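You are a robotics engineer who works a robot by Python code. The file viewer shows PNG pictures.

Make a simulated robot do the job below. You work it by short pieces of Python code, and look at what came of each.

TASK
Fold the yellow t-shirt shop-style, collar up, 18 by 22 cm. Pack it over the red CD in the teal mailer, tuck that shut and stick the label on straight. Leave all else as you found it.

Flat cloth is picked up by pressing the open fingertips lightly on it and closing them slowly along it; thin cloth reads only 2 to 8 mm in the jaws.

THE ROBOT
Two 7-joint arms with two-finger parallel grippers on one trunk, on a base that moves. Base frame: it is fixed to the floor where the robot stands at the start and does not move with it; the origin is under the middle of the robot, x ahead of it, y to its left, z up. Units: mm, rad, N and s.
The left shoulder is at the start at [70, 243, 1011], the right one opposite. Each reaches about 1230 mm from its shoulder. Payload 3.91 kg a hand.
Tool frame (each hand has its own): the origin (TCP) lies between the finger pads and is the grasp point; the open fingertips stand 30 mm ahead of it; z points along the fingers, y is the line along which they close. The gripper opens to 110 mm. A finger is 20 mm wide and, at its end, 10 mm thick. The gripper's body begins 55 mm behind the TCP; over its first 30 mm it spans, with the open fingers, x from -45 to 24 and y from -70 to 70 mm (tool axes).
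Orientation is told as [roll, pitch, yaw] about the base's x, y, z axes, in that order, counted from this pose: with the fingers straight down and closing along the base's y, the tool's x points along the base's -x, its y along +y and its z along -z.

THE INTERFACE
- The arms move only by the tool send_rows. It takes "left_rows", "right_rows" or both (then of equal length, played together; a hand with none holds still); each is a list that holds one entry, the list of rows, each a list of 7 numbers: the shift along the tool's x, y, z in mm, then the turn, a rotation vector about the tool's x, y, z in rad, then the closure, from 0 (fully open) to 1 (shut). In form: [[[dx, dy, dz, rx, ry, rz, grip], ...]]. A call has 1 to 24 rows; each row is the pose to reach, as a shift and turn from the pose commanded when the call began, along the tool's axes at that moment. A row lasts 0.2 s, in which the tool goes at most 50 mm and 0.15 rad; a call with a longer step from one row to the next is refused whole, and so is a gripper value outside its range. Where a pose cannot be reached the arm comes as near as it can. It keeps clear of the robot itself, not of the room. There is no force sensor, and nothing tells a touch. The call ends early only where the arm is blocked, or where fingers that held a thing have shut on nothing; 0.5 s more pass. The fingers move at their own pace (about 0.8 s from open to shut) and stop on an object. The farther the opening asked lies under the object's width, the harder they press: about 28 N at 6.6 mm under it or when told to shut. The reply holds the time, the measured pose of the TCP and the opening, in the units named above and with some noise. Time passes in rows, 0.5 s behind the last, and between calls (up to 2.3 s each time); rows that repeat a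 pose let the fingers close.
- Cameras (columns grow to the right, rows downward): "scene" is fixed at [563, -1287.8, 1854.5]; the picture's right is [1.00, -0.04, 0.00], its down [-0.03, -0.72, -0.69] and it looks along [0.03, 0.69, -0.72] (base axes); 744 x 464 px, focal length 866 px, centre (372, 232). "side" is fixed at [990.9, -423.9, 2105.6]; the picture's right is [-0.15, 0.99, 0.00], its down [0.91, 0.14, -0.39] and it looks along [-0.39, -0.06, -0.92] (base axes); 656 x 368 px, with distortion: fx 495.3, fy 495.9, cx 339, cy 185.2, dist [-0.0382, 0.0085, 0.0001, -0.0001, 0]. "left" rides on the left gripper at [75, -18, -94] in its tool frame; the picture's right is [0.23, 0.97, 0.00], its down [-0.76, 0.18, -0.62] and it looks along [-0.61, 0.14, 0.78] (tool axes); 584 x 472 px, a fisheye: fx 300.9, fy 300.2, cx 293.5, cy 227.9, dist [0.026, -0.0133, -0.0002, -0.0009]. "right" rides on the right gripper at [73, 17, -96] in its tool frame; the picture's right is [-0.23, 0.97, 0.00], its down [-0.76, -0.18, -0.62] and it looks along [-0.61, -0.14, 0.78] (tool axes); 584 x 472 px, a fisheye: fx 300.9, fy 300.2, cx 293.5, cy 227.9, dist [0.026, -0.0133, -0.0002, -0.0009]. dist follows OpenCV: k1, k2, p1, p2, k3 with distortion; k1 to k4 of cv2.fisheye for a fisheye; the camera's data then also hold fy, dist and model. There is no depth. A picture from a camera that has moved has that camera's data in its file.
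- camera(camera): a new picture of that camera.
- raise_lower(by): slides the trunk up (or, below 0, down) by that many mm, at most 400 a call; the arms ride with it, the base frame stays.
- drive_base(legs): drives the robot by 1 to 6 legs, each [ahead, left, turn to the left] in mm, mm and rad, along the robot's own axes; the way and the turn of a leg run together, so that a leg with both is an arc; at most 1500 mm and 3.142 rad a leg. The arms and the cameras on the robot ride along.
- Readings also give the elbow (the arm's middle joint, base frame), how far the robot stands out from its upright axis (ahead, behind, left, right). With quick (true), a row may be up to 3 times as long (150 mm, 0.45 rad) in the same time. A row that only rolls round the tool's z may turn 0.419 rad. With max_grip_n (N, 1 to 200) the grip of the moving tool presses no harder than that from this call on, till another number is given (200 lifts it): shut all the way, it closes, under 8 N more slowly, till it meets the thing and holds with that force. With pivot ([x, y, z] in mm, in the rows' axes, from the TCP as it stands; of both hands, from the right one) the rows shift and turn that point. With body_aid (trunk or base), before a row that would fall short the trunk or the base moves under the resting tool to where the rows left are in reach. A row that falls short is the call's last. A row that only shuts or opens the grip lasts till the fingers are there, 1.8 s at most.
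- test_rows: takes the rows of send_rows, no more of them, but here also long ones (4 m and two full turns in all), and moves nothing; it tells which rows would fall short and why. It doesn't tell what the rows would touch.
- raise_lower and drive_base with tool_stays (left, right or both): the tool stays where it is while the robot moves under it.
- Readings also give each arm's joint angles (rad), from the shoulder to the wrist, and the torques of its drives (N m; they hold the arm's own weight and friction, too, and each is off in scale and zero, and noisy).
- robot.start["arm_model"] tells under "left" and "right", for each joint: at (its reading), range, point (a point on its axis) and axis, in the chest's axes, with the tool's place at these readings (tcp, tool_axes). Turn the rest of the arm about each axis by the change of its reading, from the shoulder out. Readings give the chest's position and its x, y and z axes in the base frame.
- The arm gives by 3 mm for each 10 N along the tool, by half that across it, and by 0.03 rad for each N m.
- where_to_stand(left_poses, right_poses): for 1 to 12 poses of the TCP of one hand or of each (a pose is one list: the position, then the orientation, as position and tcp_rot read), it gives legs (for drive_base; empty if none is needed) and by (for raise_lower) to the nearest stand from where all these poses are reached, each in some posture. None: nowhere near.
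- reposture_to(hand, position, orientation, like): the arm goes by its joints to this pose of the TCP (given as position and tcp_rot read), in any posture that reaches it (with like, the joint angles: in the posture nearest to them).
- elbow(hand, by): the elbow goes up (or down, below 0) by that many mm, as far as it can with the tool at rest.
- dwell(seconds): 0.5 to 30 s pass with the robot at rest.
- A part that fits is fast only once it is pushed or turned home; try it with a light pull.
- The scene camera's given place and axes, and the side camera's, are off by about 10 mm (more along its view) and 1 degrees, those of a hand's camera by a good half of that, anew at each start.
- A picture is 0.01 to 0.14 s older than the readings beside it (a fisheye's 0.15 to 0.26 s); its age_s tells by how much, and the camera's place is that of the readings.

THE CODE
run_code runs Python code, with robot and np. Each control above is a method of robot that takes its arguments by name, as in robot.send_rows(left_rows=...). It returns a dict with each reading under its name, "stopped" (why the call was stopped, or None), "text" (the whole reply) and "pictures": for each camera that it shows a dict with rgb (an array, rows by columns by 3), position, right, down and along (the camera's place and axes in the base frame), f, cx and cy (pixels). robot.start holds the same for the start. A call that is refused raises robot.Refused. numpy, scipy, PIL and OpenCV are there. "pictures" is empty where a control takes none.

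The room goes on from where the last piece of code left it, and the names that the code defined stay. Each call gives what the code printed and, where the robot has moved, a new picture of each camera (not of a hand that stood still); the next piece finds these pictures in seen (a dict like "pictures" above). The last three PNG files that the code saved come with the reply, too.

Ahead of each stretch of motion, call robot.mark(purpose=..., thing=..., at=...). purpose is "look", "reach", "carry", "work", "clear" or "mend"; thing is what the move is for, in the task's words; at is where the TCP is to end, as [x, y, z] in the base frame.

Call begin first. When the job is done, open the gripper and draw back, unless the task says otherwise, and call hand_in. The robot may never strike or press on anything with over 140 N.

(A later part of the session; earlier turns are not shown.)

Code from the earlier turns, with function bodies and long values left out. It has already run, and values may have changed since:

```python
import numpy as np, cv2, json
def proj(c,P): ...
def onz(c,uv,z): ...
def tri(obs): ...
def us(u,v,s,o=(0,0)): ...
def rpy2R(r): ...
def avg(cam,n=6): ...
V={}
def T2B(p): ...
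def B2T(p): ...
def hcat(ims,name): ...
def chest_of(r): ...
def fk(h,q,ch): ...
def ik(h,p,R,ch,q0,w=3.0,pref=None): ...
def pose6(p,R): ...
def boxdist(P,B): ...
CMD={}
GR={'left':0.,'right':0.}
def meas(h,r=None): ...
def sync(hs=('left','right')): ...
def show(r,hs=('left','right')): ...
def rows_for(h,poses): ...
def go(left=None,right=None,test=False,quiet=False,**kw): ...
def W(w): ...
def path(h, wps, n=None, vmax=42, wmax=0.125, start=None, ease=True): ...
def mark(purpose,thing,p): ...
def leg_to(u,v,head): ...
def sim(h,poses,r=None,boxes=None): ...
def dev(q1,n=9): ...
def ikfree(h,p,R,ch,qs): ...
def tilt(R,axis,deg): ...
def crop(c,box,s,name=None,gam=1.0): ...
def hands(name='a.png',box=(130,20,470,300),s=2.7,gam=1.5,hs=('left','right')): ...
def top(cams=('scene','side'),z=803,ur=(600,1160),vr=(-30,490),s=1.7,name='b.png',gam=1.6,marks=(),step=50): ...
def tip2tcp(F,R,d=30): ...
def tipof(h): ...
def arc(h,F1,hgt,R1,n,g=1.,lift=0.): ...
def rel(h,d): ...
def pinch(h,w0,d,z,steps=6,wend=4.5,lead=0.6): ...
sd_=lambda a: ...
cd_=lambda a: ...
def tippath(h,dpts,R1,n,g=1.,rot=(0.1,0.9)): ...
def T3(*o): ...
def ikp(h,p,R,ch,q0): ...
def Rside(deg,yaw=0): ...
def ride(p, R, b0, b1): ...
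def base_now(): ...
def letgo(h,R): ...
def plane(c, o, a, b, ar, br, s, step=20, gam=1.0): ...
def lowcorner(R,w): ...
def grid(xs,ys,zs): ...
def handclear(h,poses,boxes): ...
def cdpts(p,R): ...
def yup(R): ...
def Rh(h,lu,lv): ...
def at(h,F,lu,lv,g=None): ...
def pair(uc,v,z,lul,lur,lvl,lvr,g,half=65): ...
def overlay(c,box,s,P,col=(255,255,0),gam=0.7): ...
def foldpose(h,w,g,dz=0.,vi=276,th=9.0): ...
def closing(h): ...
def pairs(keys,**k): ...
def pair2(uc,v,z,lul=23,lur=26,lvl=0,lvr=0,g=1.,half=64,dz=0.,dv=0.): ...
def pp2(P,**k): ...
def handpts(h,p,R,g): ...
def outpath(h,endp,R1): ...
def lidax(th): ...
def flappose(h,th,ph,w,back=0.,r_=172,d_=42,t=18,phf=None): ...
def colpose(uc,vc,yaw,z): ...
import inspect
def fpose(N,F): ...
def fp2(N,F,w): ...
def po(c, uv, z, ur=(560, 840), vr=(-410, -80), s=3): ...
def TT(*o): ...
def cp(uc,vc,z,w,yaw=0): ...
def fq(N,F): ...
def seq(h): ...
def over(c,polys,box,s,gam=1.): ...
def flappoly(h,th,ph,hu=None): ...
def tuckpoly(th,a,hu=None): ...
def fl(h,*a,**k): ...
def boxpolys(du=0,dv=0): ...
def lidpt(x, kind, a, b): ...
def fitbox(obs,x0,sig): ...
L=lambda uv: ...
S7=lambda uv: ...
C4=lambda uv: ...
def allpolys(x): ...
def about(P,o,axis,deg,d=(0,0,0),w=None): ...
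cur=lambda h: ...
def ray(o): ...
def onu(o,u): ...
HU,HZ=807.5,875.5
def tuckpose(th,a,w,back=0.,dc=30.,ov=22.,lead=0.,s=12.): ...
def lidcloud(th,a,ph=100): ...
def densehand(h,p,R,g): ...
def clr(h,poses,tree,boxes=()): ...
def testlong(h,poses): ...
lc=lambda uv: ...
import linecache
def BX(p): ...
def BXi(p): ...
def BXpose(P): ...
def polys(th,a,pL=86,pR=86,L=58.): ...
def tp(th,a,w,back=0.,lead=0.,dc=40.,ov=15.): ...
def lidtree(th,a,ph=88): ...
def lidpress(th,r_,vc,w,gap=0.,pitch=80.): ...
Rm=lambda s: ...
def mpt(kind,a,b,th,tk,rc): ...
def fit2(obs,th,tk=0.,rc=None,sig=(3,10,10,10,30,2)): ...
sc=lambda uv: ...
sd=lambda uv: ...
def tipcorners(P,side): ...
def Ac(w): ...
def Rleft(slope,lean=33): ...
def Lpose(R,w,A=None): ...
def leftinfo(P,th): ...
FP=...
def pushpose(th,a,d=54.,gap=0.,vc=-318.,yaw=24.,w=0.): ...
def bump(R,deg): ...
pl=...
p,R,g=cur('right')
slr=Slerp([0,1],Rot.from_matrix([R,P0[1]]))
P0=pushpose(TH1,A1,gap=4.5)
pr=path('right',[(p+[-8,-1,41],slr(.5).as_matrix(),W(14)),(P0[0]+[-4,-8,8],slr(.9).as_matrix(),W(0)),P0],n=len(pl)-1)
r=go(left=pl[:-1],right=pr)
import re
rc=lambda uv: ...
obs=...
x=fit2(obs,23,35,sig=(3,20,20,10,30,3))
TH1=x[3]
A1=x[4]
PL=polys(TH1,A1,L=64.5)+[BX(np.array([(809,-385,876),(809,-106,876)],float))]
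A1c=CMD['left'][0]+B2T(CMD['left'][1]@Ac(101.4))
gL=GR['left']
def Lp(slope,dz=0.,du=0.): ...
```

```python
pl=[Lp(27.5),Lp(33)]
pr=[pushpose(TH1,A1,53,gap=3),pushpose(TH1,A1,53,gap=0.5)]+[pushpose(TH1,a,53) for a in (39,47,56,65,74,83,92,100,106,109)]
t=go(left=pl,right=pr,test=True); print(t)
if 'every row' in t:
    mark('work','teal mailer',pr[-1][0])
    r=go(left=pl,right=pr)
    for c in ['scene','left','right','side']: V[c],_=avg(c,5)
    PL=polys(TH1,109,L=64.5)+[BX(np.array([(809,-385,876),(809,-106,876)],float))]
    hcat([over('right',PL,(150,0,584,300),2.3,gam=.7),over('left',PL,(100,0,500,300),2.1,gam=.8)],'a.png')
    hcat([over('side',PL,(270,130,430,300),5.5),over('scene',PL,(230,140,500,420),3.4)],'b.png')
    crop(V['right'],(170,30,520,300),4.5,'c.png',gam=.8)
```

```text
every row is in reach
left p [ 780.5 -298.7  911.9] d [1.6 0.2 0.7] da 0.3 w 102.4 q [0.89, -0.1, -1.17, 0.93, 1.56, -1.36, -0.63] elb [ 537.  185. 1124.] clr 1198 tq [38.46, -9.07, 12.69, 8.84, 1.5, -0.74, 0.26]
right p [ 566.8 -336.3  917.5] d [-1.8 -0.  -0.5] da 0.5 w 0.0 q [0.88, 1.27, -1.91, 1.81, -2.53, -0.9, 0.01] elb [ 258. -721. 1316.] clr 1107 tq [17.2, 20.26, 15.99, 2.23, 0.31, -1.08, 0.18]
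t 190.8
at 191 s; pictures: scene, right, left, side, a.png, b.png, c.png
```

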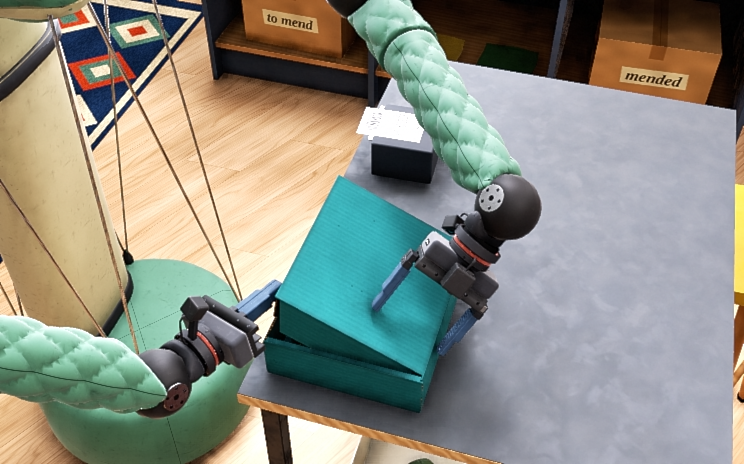

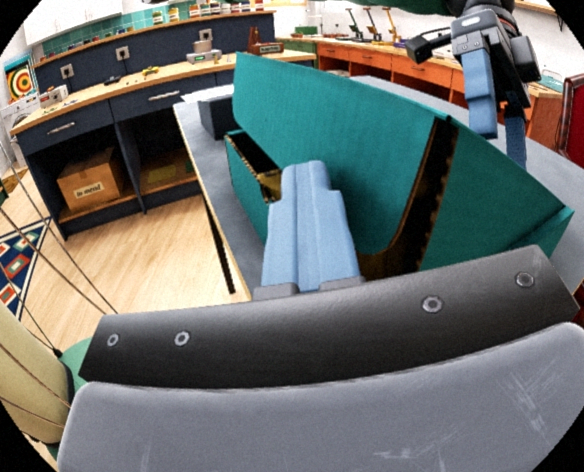

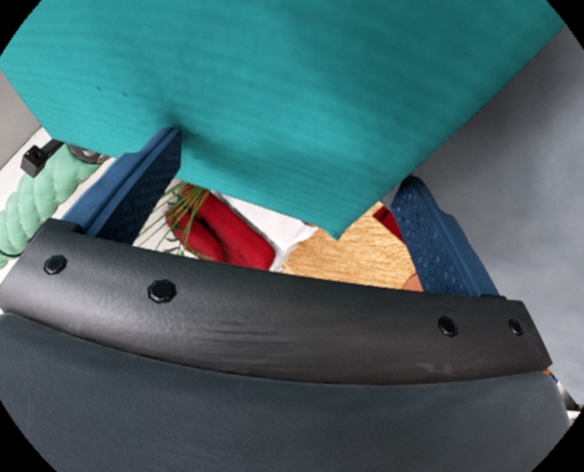

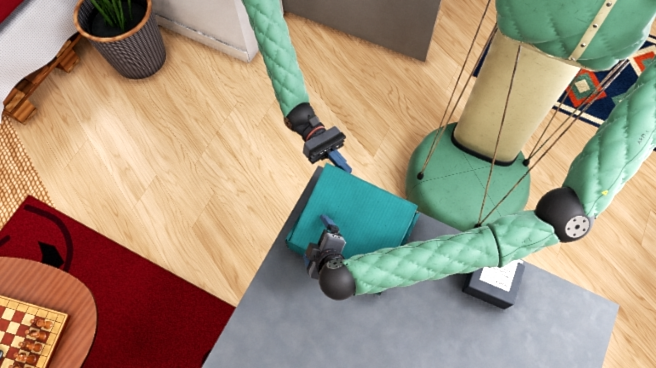

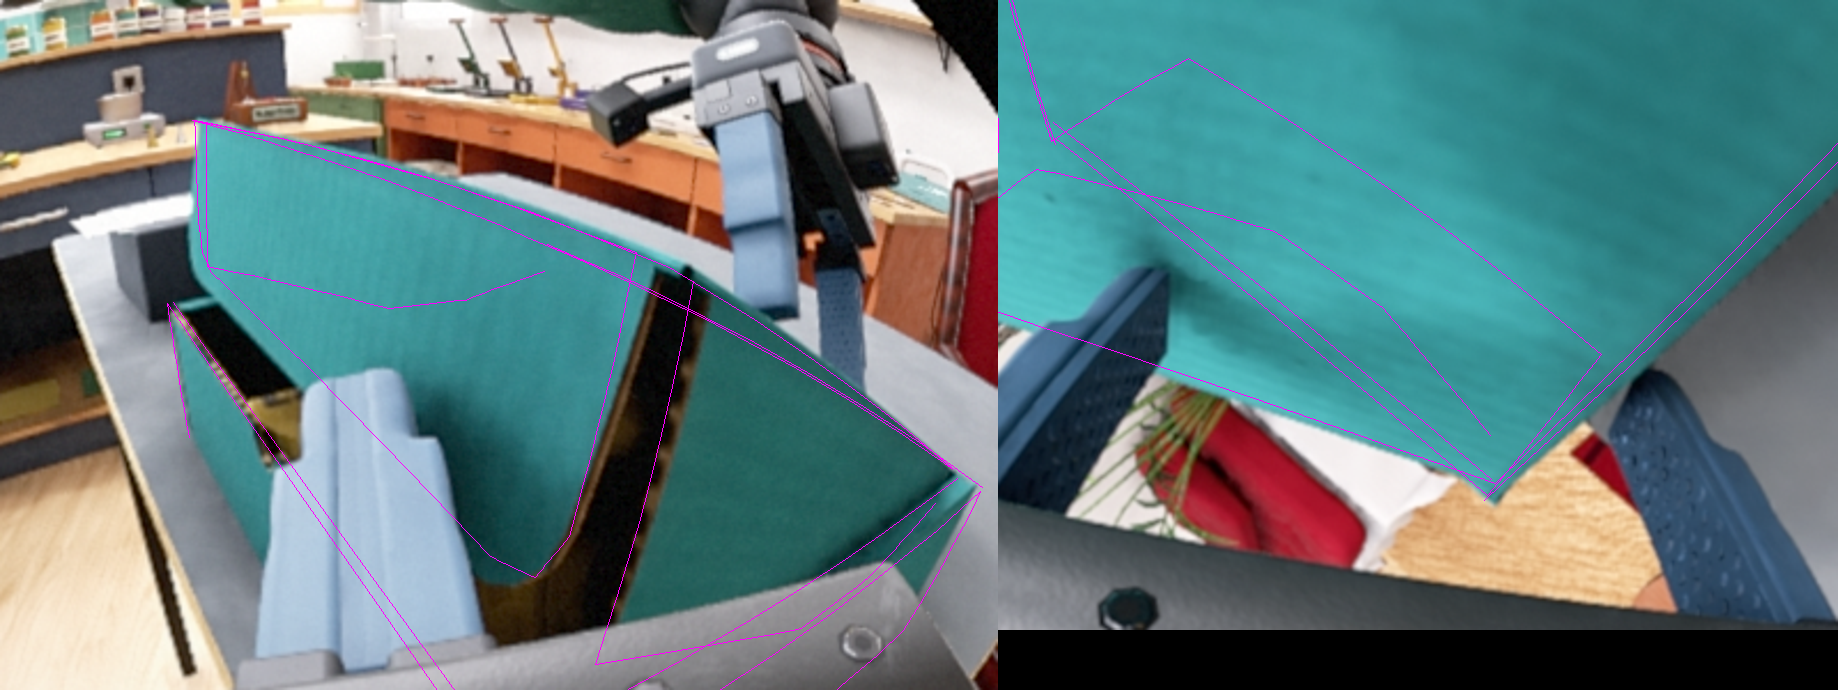

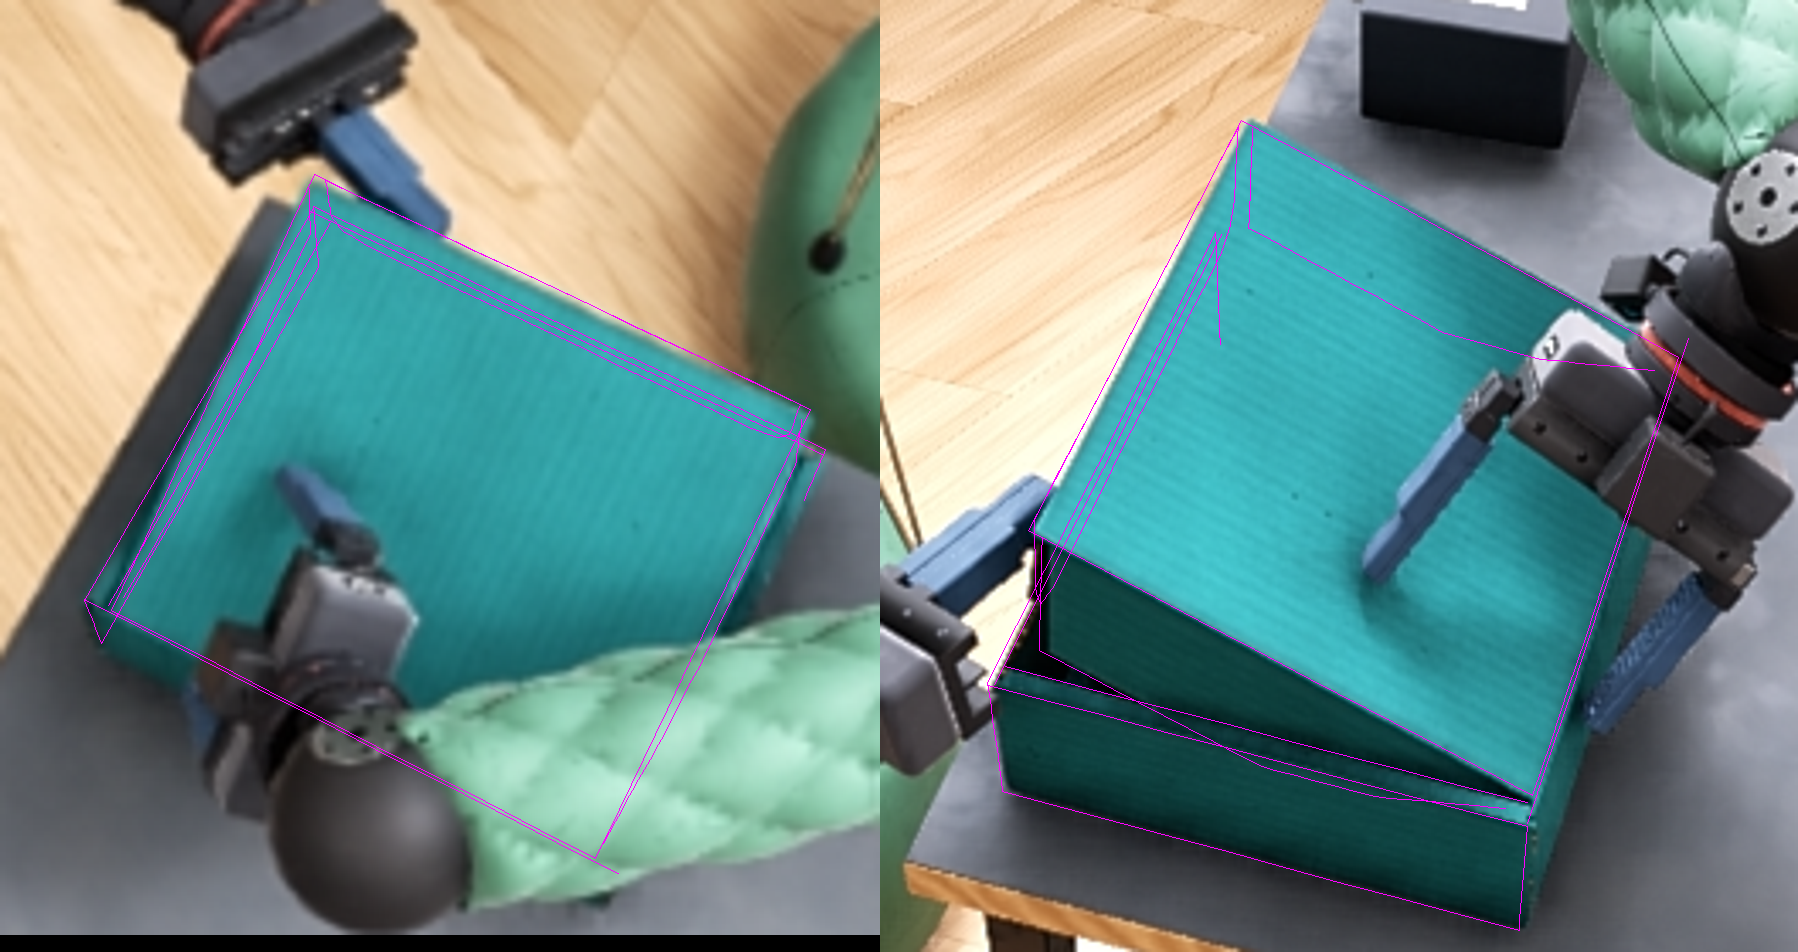

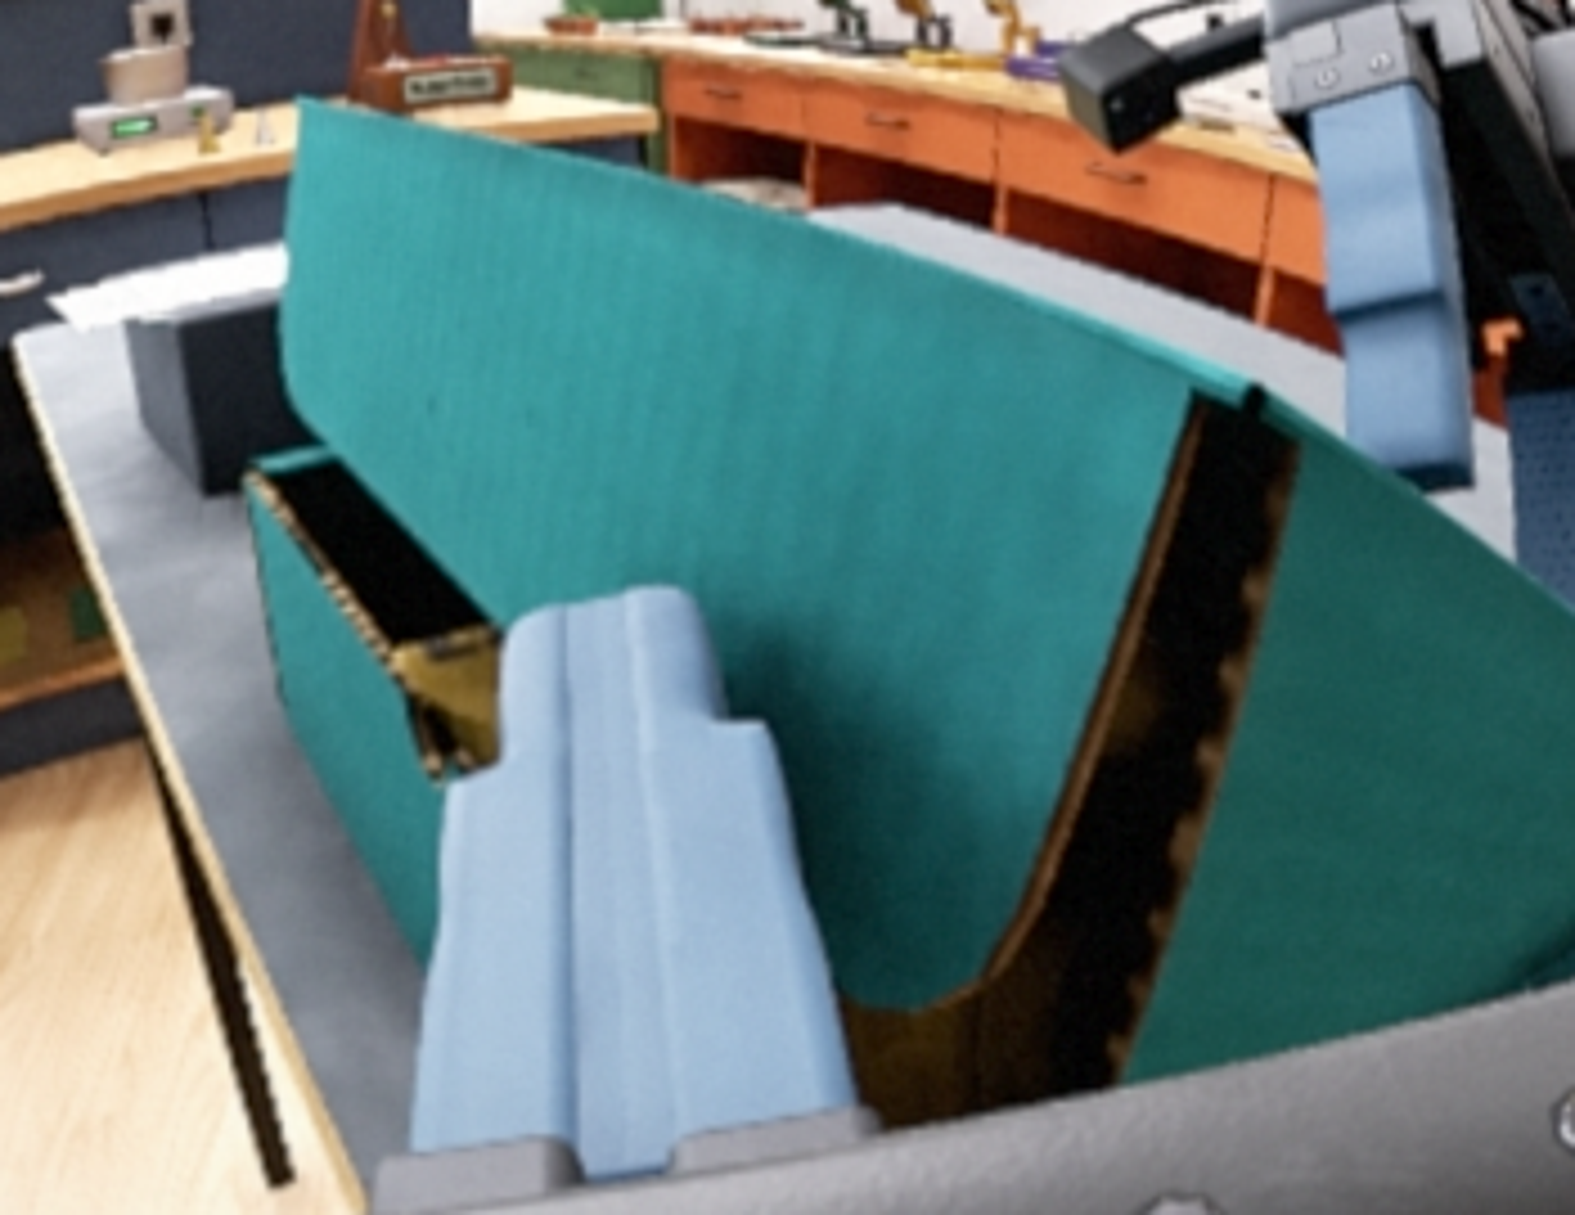

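```python
rc=lambda uv:('right',us(*uv,4.5,(170,30))); sc=lambda uv:('scene',us(uv[0]-880,uv[1],3.4,(230,140))); sd=lambda uv:('side',us(*uv,5.5,(270,130)))
obs=[(rc((243,475)),'box',(580,-106,876),0),(rc((300,100)),'lid',-118,0),(rc((1255,405)),'lid',-371,0),(rc((1030,925)),'tuck',-365,46),(rc((915,1012)),'tuck',-350,64),(rc((292,405)),'tuck',-132,62),(rc((432,408)),'tuck',-224,41.5),
(sc((1006,790)),'box',(580,-385,800),0),(sc((1530,926)),'box',(809,-385,800),0),(sc((1537,823)),'box',(809,-385,875),0),(sc((1038,530)),'lid',-371,0),(sc((1250,120)),'lid',-118,0),(sc((1050,652)),'right',198,64),
(sd((84,604)),'box',(809,-385,875),0),(sd((100,643)),'box',(809,-385,800),0),(sd((313,182)),'lid',-371,0),(sd((812,418)),'lid',-118,0),(('left',us(1494-998,500,2.1,(100,0))),'box',(809,-385,876),0)]
x=fit2(obs,23,105,sig=(3,20,20,10,30,3)); TH2=x[3]; A2=x[4]; RC=x[5]
def tipat(th,a,L=64.5): er,n=lidax(th); return (np.array([HU,0,HZ])+RC*er+L*(cd_(a)*er+sd_(a)*n))[[0,2]].round(1)
print([(t,tipat(t,A2)) for t in (TH2,18,16.5,15,14)])
PL=polys(TH2,A2,L=64.5)
over('right',PL,(170,30,520,300),4.5,gam=.8).save('c.png')
print((pushpose(TH2,A2,53)[0]-meas('right')[0]).round(1), leftinfo((meas('left')[0],meas('left')[1],W(102.4)),TH2))
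```

```text
yaw,du,dv,th,tk,rc [ -0.6  -0.5   3.6  22.4 105.4 223.6] [-0.6 -1.7 -0.8  1.  -0.1  1.2  0.5 -0.2 -3.  -3.3  1.4 -2.2  1.8 -0.9  0.9  0.9 -0.7  0.5 -0.3 -0.2  0.1  2.  -1.7  1.2 -1.3  0.6  0.2  0.6  0.3  1.3 -0.6
  0.3 -0.7 -0.9 -0.1  1. ]
[(np.float64(22.360090188877006), array([592.9, 896.5])), (18, array([591.9, 880.2])), (16.5, array([591.9, 874.5])), (15, array([592. , 868.9])), (14, array([592.1, 865.1]))]
[ 2.9 -0.4 -1.1] ['gap2.0 r93', 'gap-17.2 r-12', 'B u809.3 z859 v-310']
at 191 s; pictures: c.png
```

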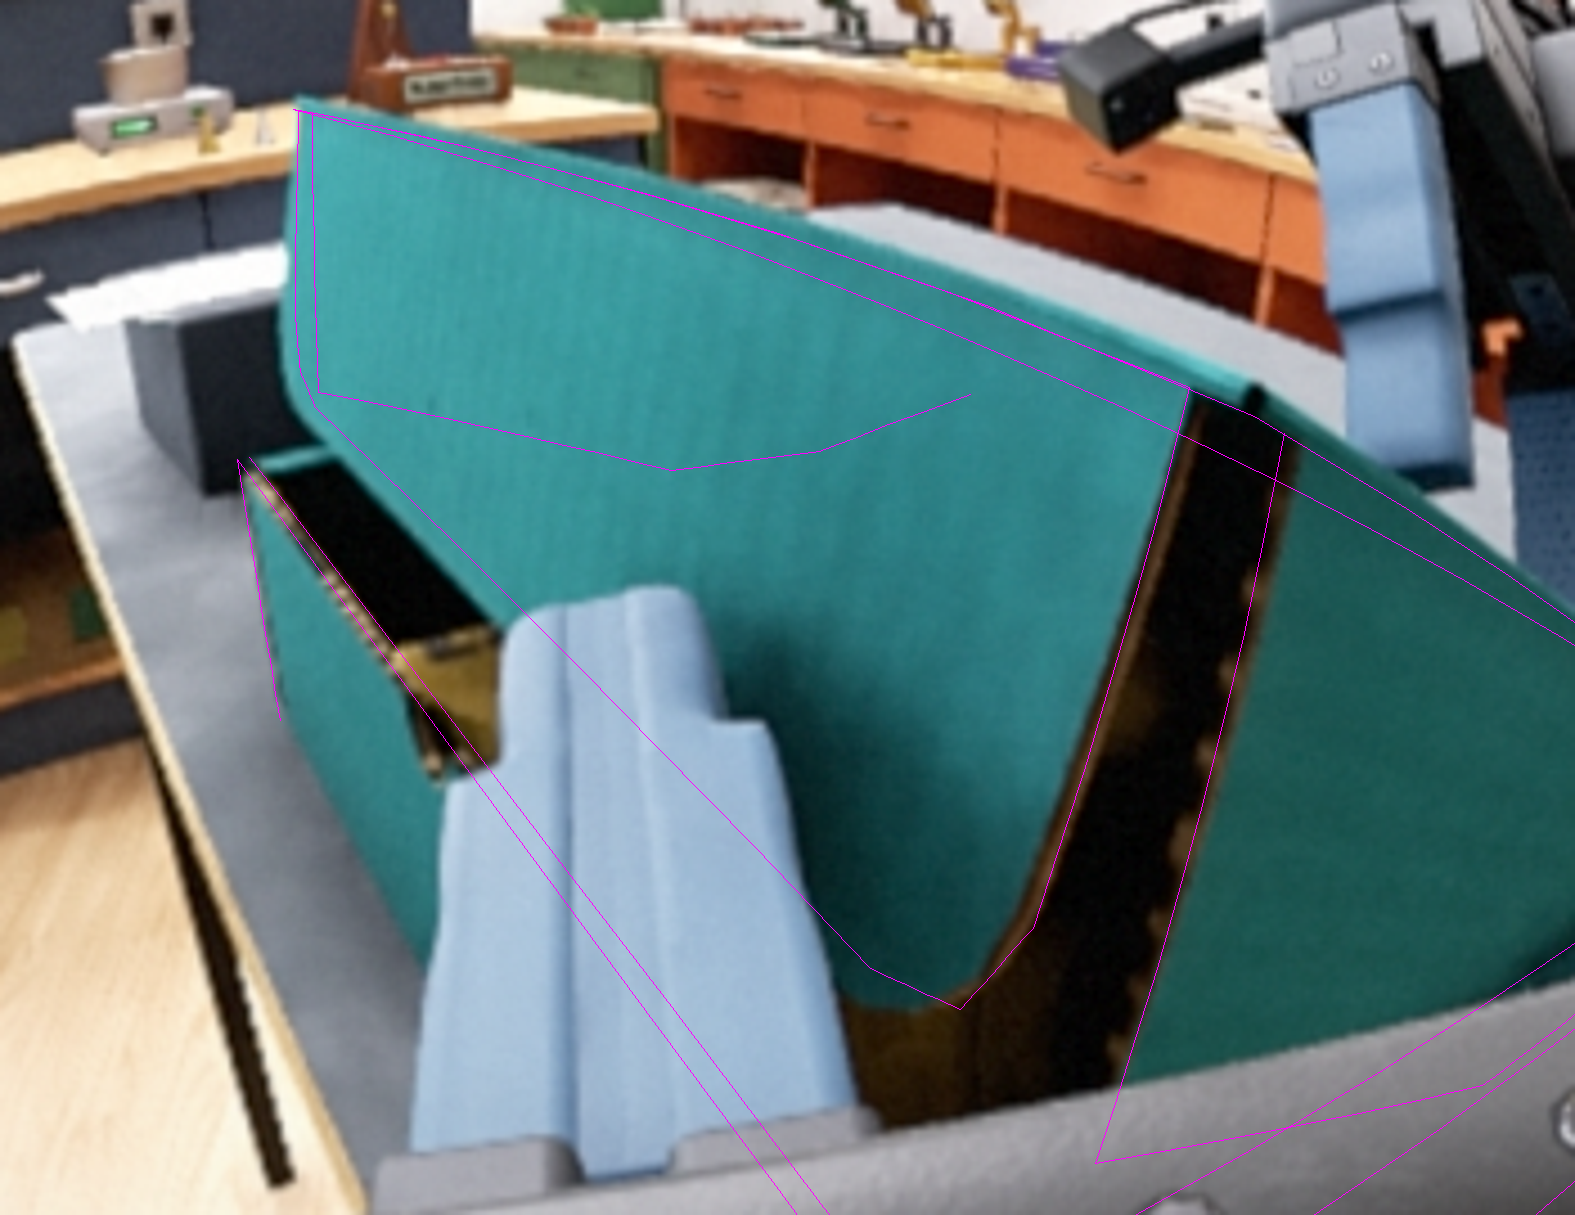

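```python
def Cpt(th,a,d): er,n=lidax(th); return BX(np.array([HU,-318,HZ])+RC*er+d*(cd_(a)*er+sd_(a)*n))
RB=cur('right'); LB=cur('left'); C0=Cpt(TH2,103.5,53)
def Rstep(th,a,d): return (RB[0]+Cpt(th,a,d)-C0,RB[1],RB[2])
def Lstep(th,ex=0.): return (LB[0]+[0,0,-86*(np.tan(np.radians(TH2))-np.tan(np.radians(th)))-ex],LB[1],LB[2])
def lowz(P): return (P[0]+B2T(np.vstack([FP,FP*[1,-1,1]])@P[1].T))[:,2].min()
S=[(22.0,106.5,52.5,0),(20.5,109,51.5,.5),(18.7,109.5,50.5,1),(17.3,109.5,50,1.3)]
pr=[Rstep(*s[:3]) for s in S]; pl=[Lstep(s[0],s[3]) for s in S]; print([round(lowz(P),1) for P in pr],lowz(Rstep(14,109.5,48.5)))
mark('work','teal mailer',Rstep(14,109.5,48.5)[0])
r=go(left=pl,right=pr)
for c in ['scene','left','right','side']: V[c],_=avg(c,5)
over('right',polys(17.3,109.5,L=64.5),(170,30,520,300),4.5,gam=.8).save('c.png')
over('scene',polys(17.3,109.5,L=64.5),(230,160,500,420),5).save('a.png')
```

```text
[np.float64(903.0), np.float64(898.3), np.float64(892.7), np.float64(888.0)] 877.3069630191496
left p [ 781.9 -298.9  904. ] d [3.  0.1 2.7] da 0.7 w 101.9 q [0.89, -0.1, -1.17, 0.91, 1.55, -1.35, -0.65] elb [ 536.  182. 1123.] clr 1195 tq [34.64, -9.15, 9.5, 7.64, 1.07, -0.99, 0.29]
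right p [ 570.2 -336.9  901.6] d [-1.9 -0.6 -0.2] da 0.5 w 0.0 q [0.87, 1.24, -1.9, 1.77, -2.53, -0.91, 0.0] elb [ 266. -716. 1306.] clr 1096 tq [17.64, 20.42, 16.38, 2.24, 0.47, -1.08, 0.06]
t 192.0
at 192 s; pictures: scene, right, left, side, c.png, a.png
```

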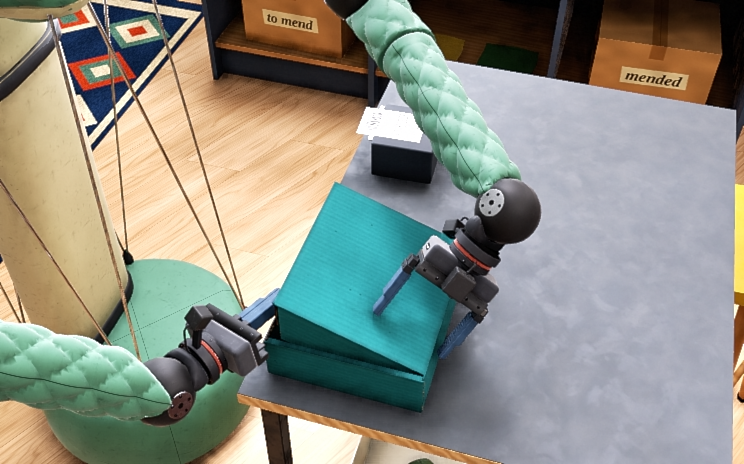

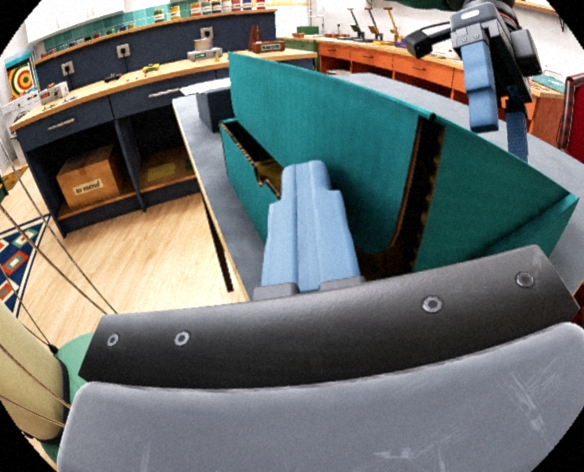

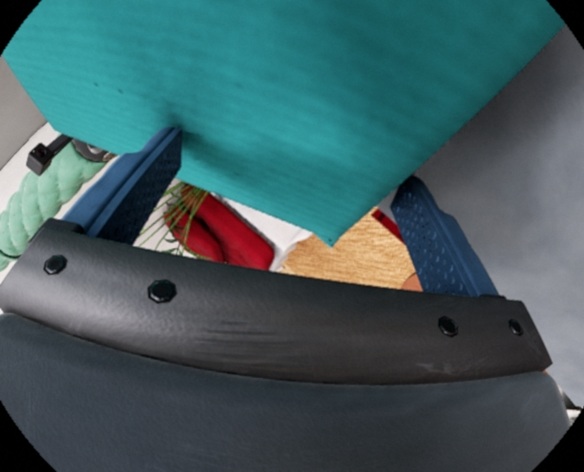

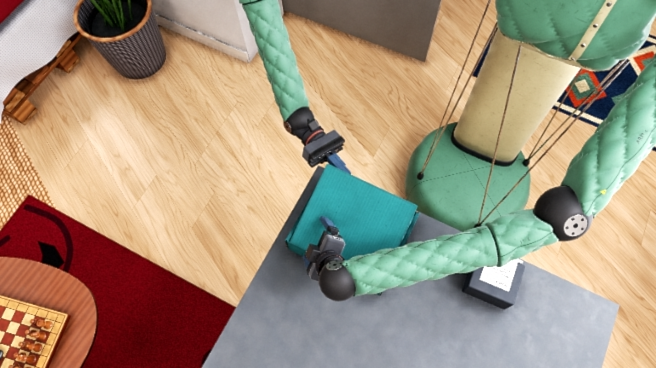

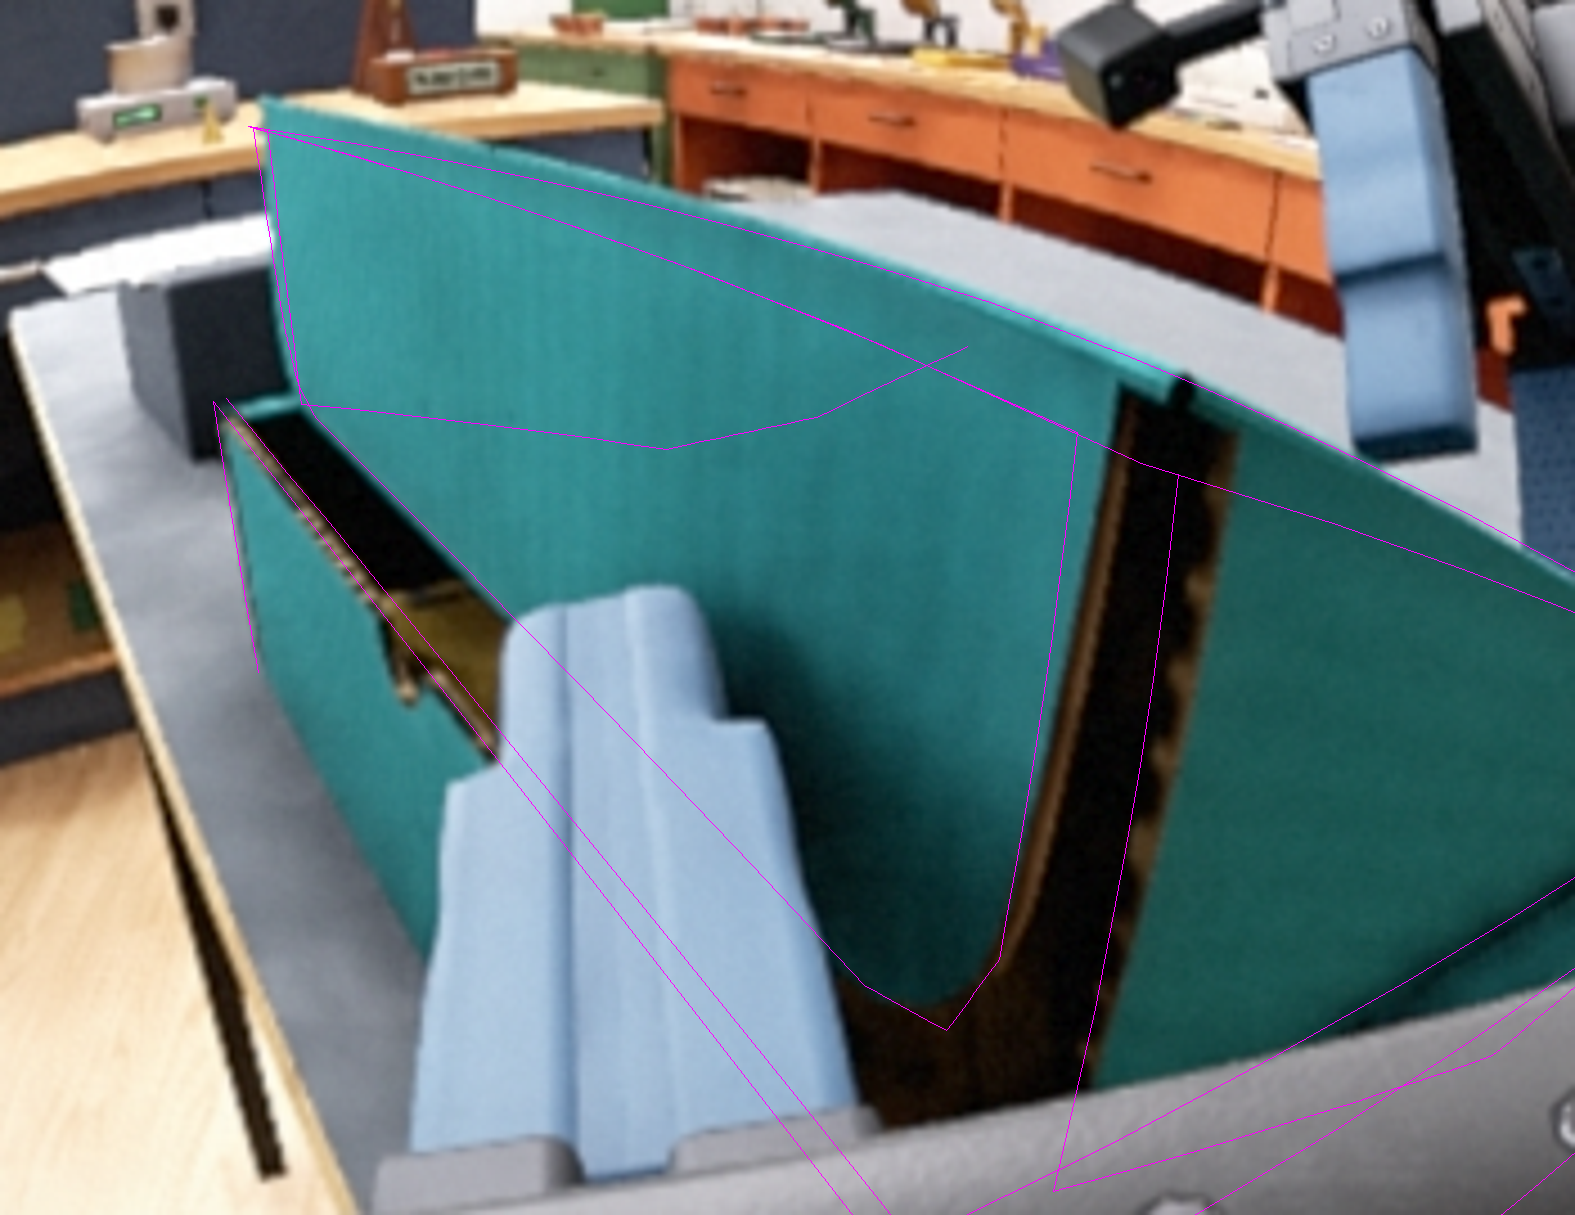

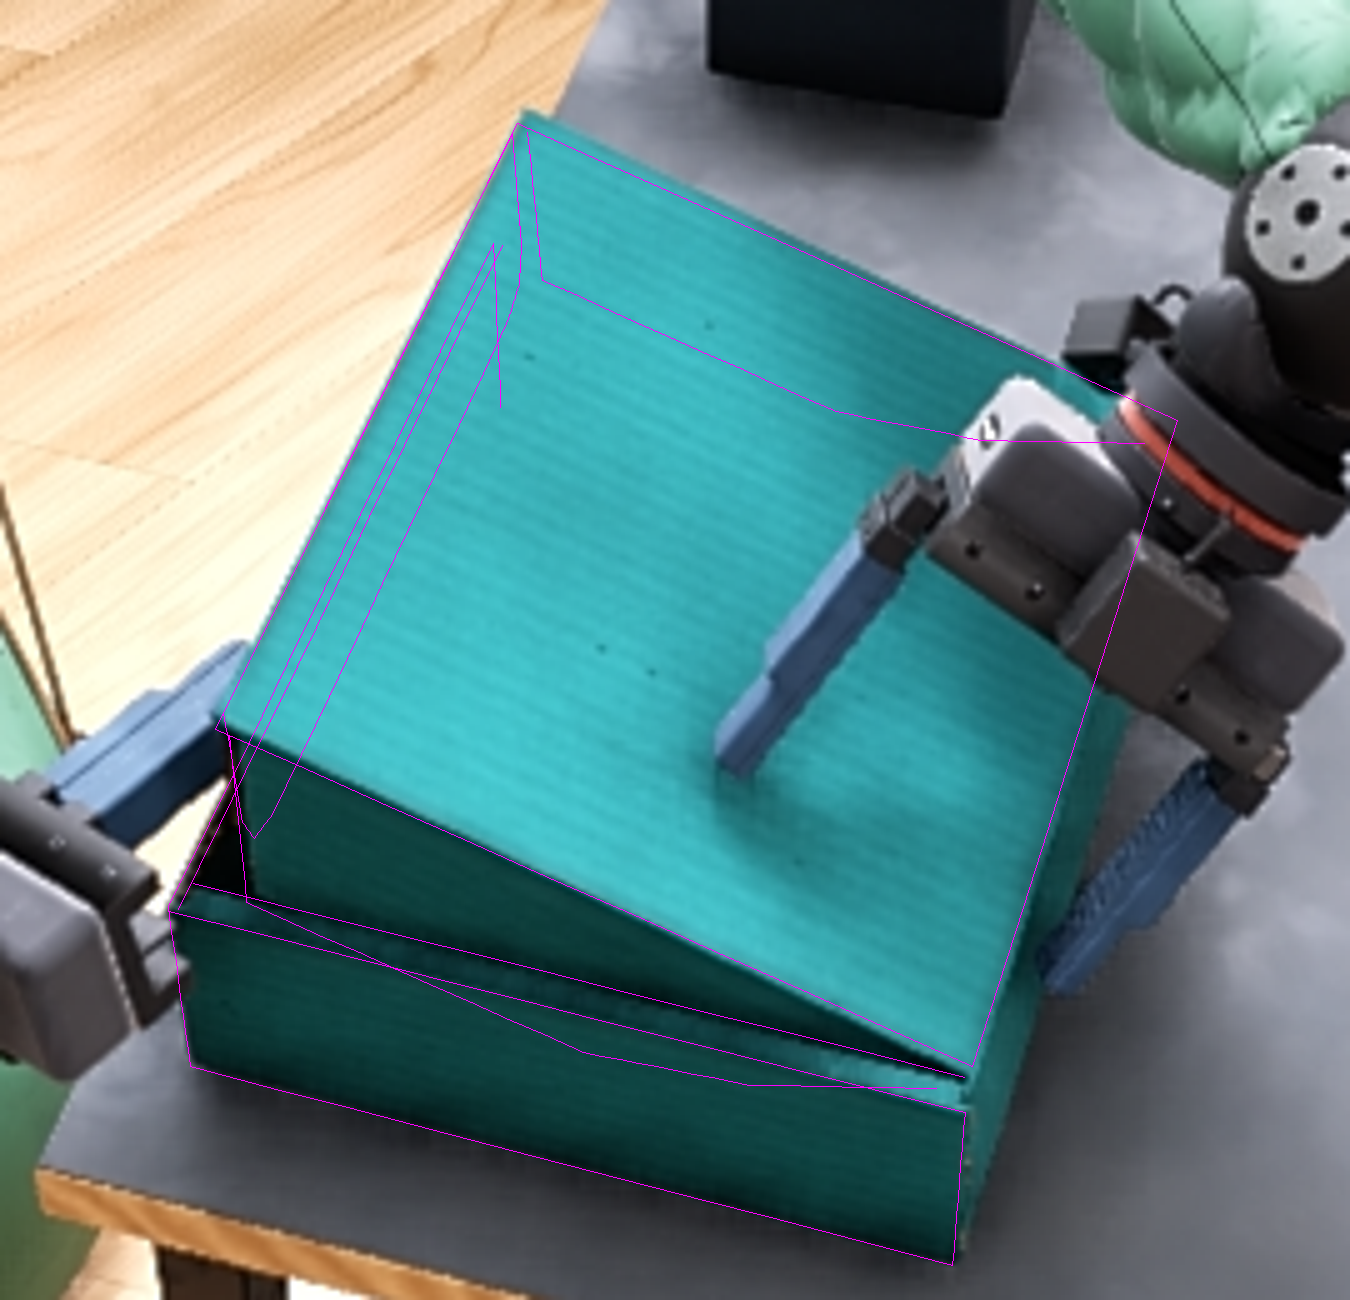

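```python
RB2=cur('right'); LB2=cur('left')
sh=lambda P,d:(P[0]+np.array(d,float),P[1],P[2])
pr=[sh(RB2,(0,0,z)) for z in (-3.5,-7.5,-9.5,-9.5)]; pl=[sh(LB2,(0,0,z)) for z in (-2.5,-6,-9,-11)]
r=go(left=pl,right=pr)
for c in ['scene','left','right','side']: V[c],_=avg(c,5)
over('right',polys(14.5,109,L=64.5),(170,30,520,300),4.5,gam=.7).save('c.png')
over('scene',polys(14.5,109,L=64.5),(230,160,500,420),5).save('a.png')
```

```text
left p [ 782.1 -299.1  897.9] d [ 3.2 -0.2  7.6] da 0.4 w 103.5 q [0.88, -0.11, -1.16, 0.88, 1.56, -1.36, -0.67] elb [ 534.  176. 1123.] clr 1193 tq [29.68, -6.35, 4.2, 4.16, -0.92, -0.66, 0.08]
right p [ 569.5 -336.9  891.4] d [-2.5 -0.6 -0.9] da 0.5 w 0.0 q [0.86, 1.23, -1.9, 1.75, -2.52, -0.92, -0.0] elb [ 269. -713. 1300.] clr 1088 tq [19.18, 20.49, 18.91, 1.94, 0.41, -2.17, 0.1]
t 193.0
at 193 s; pictures: scene, right, left, side, c.png, a.png
```

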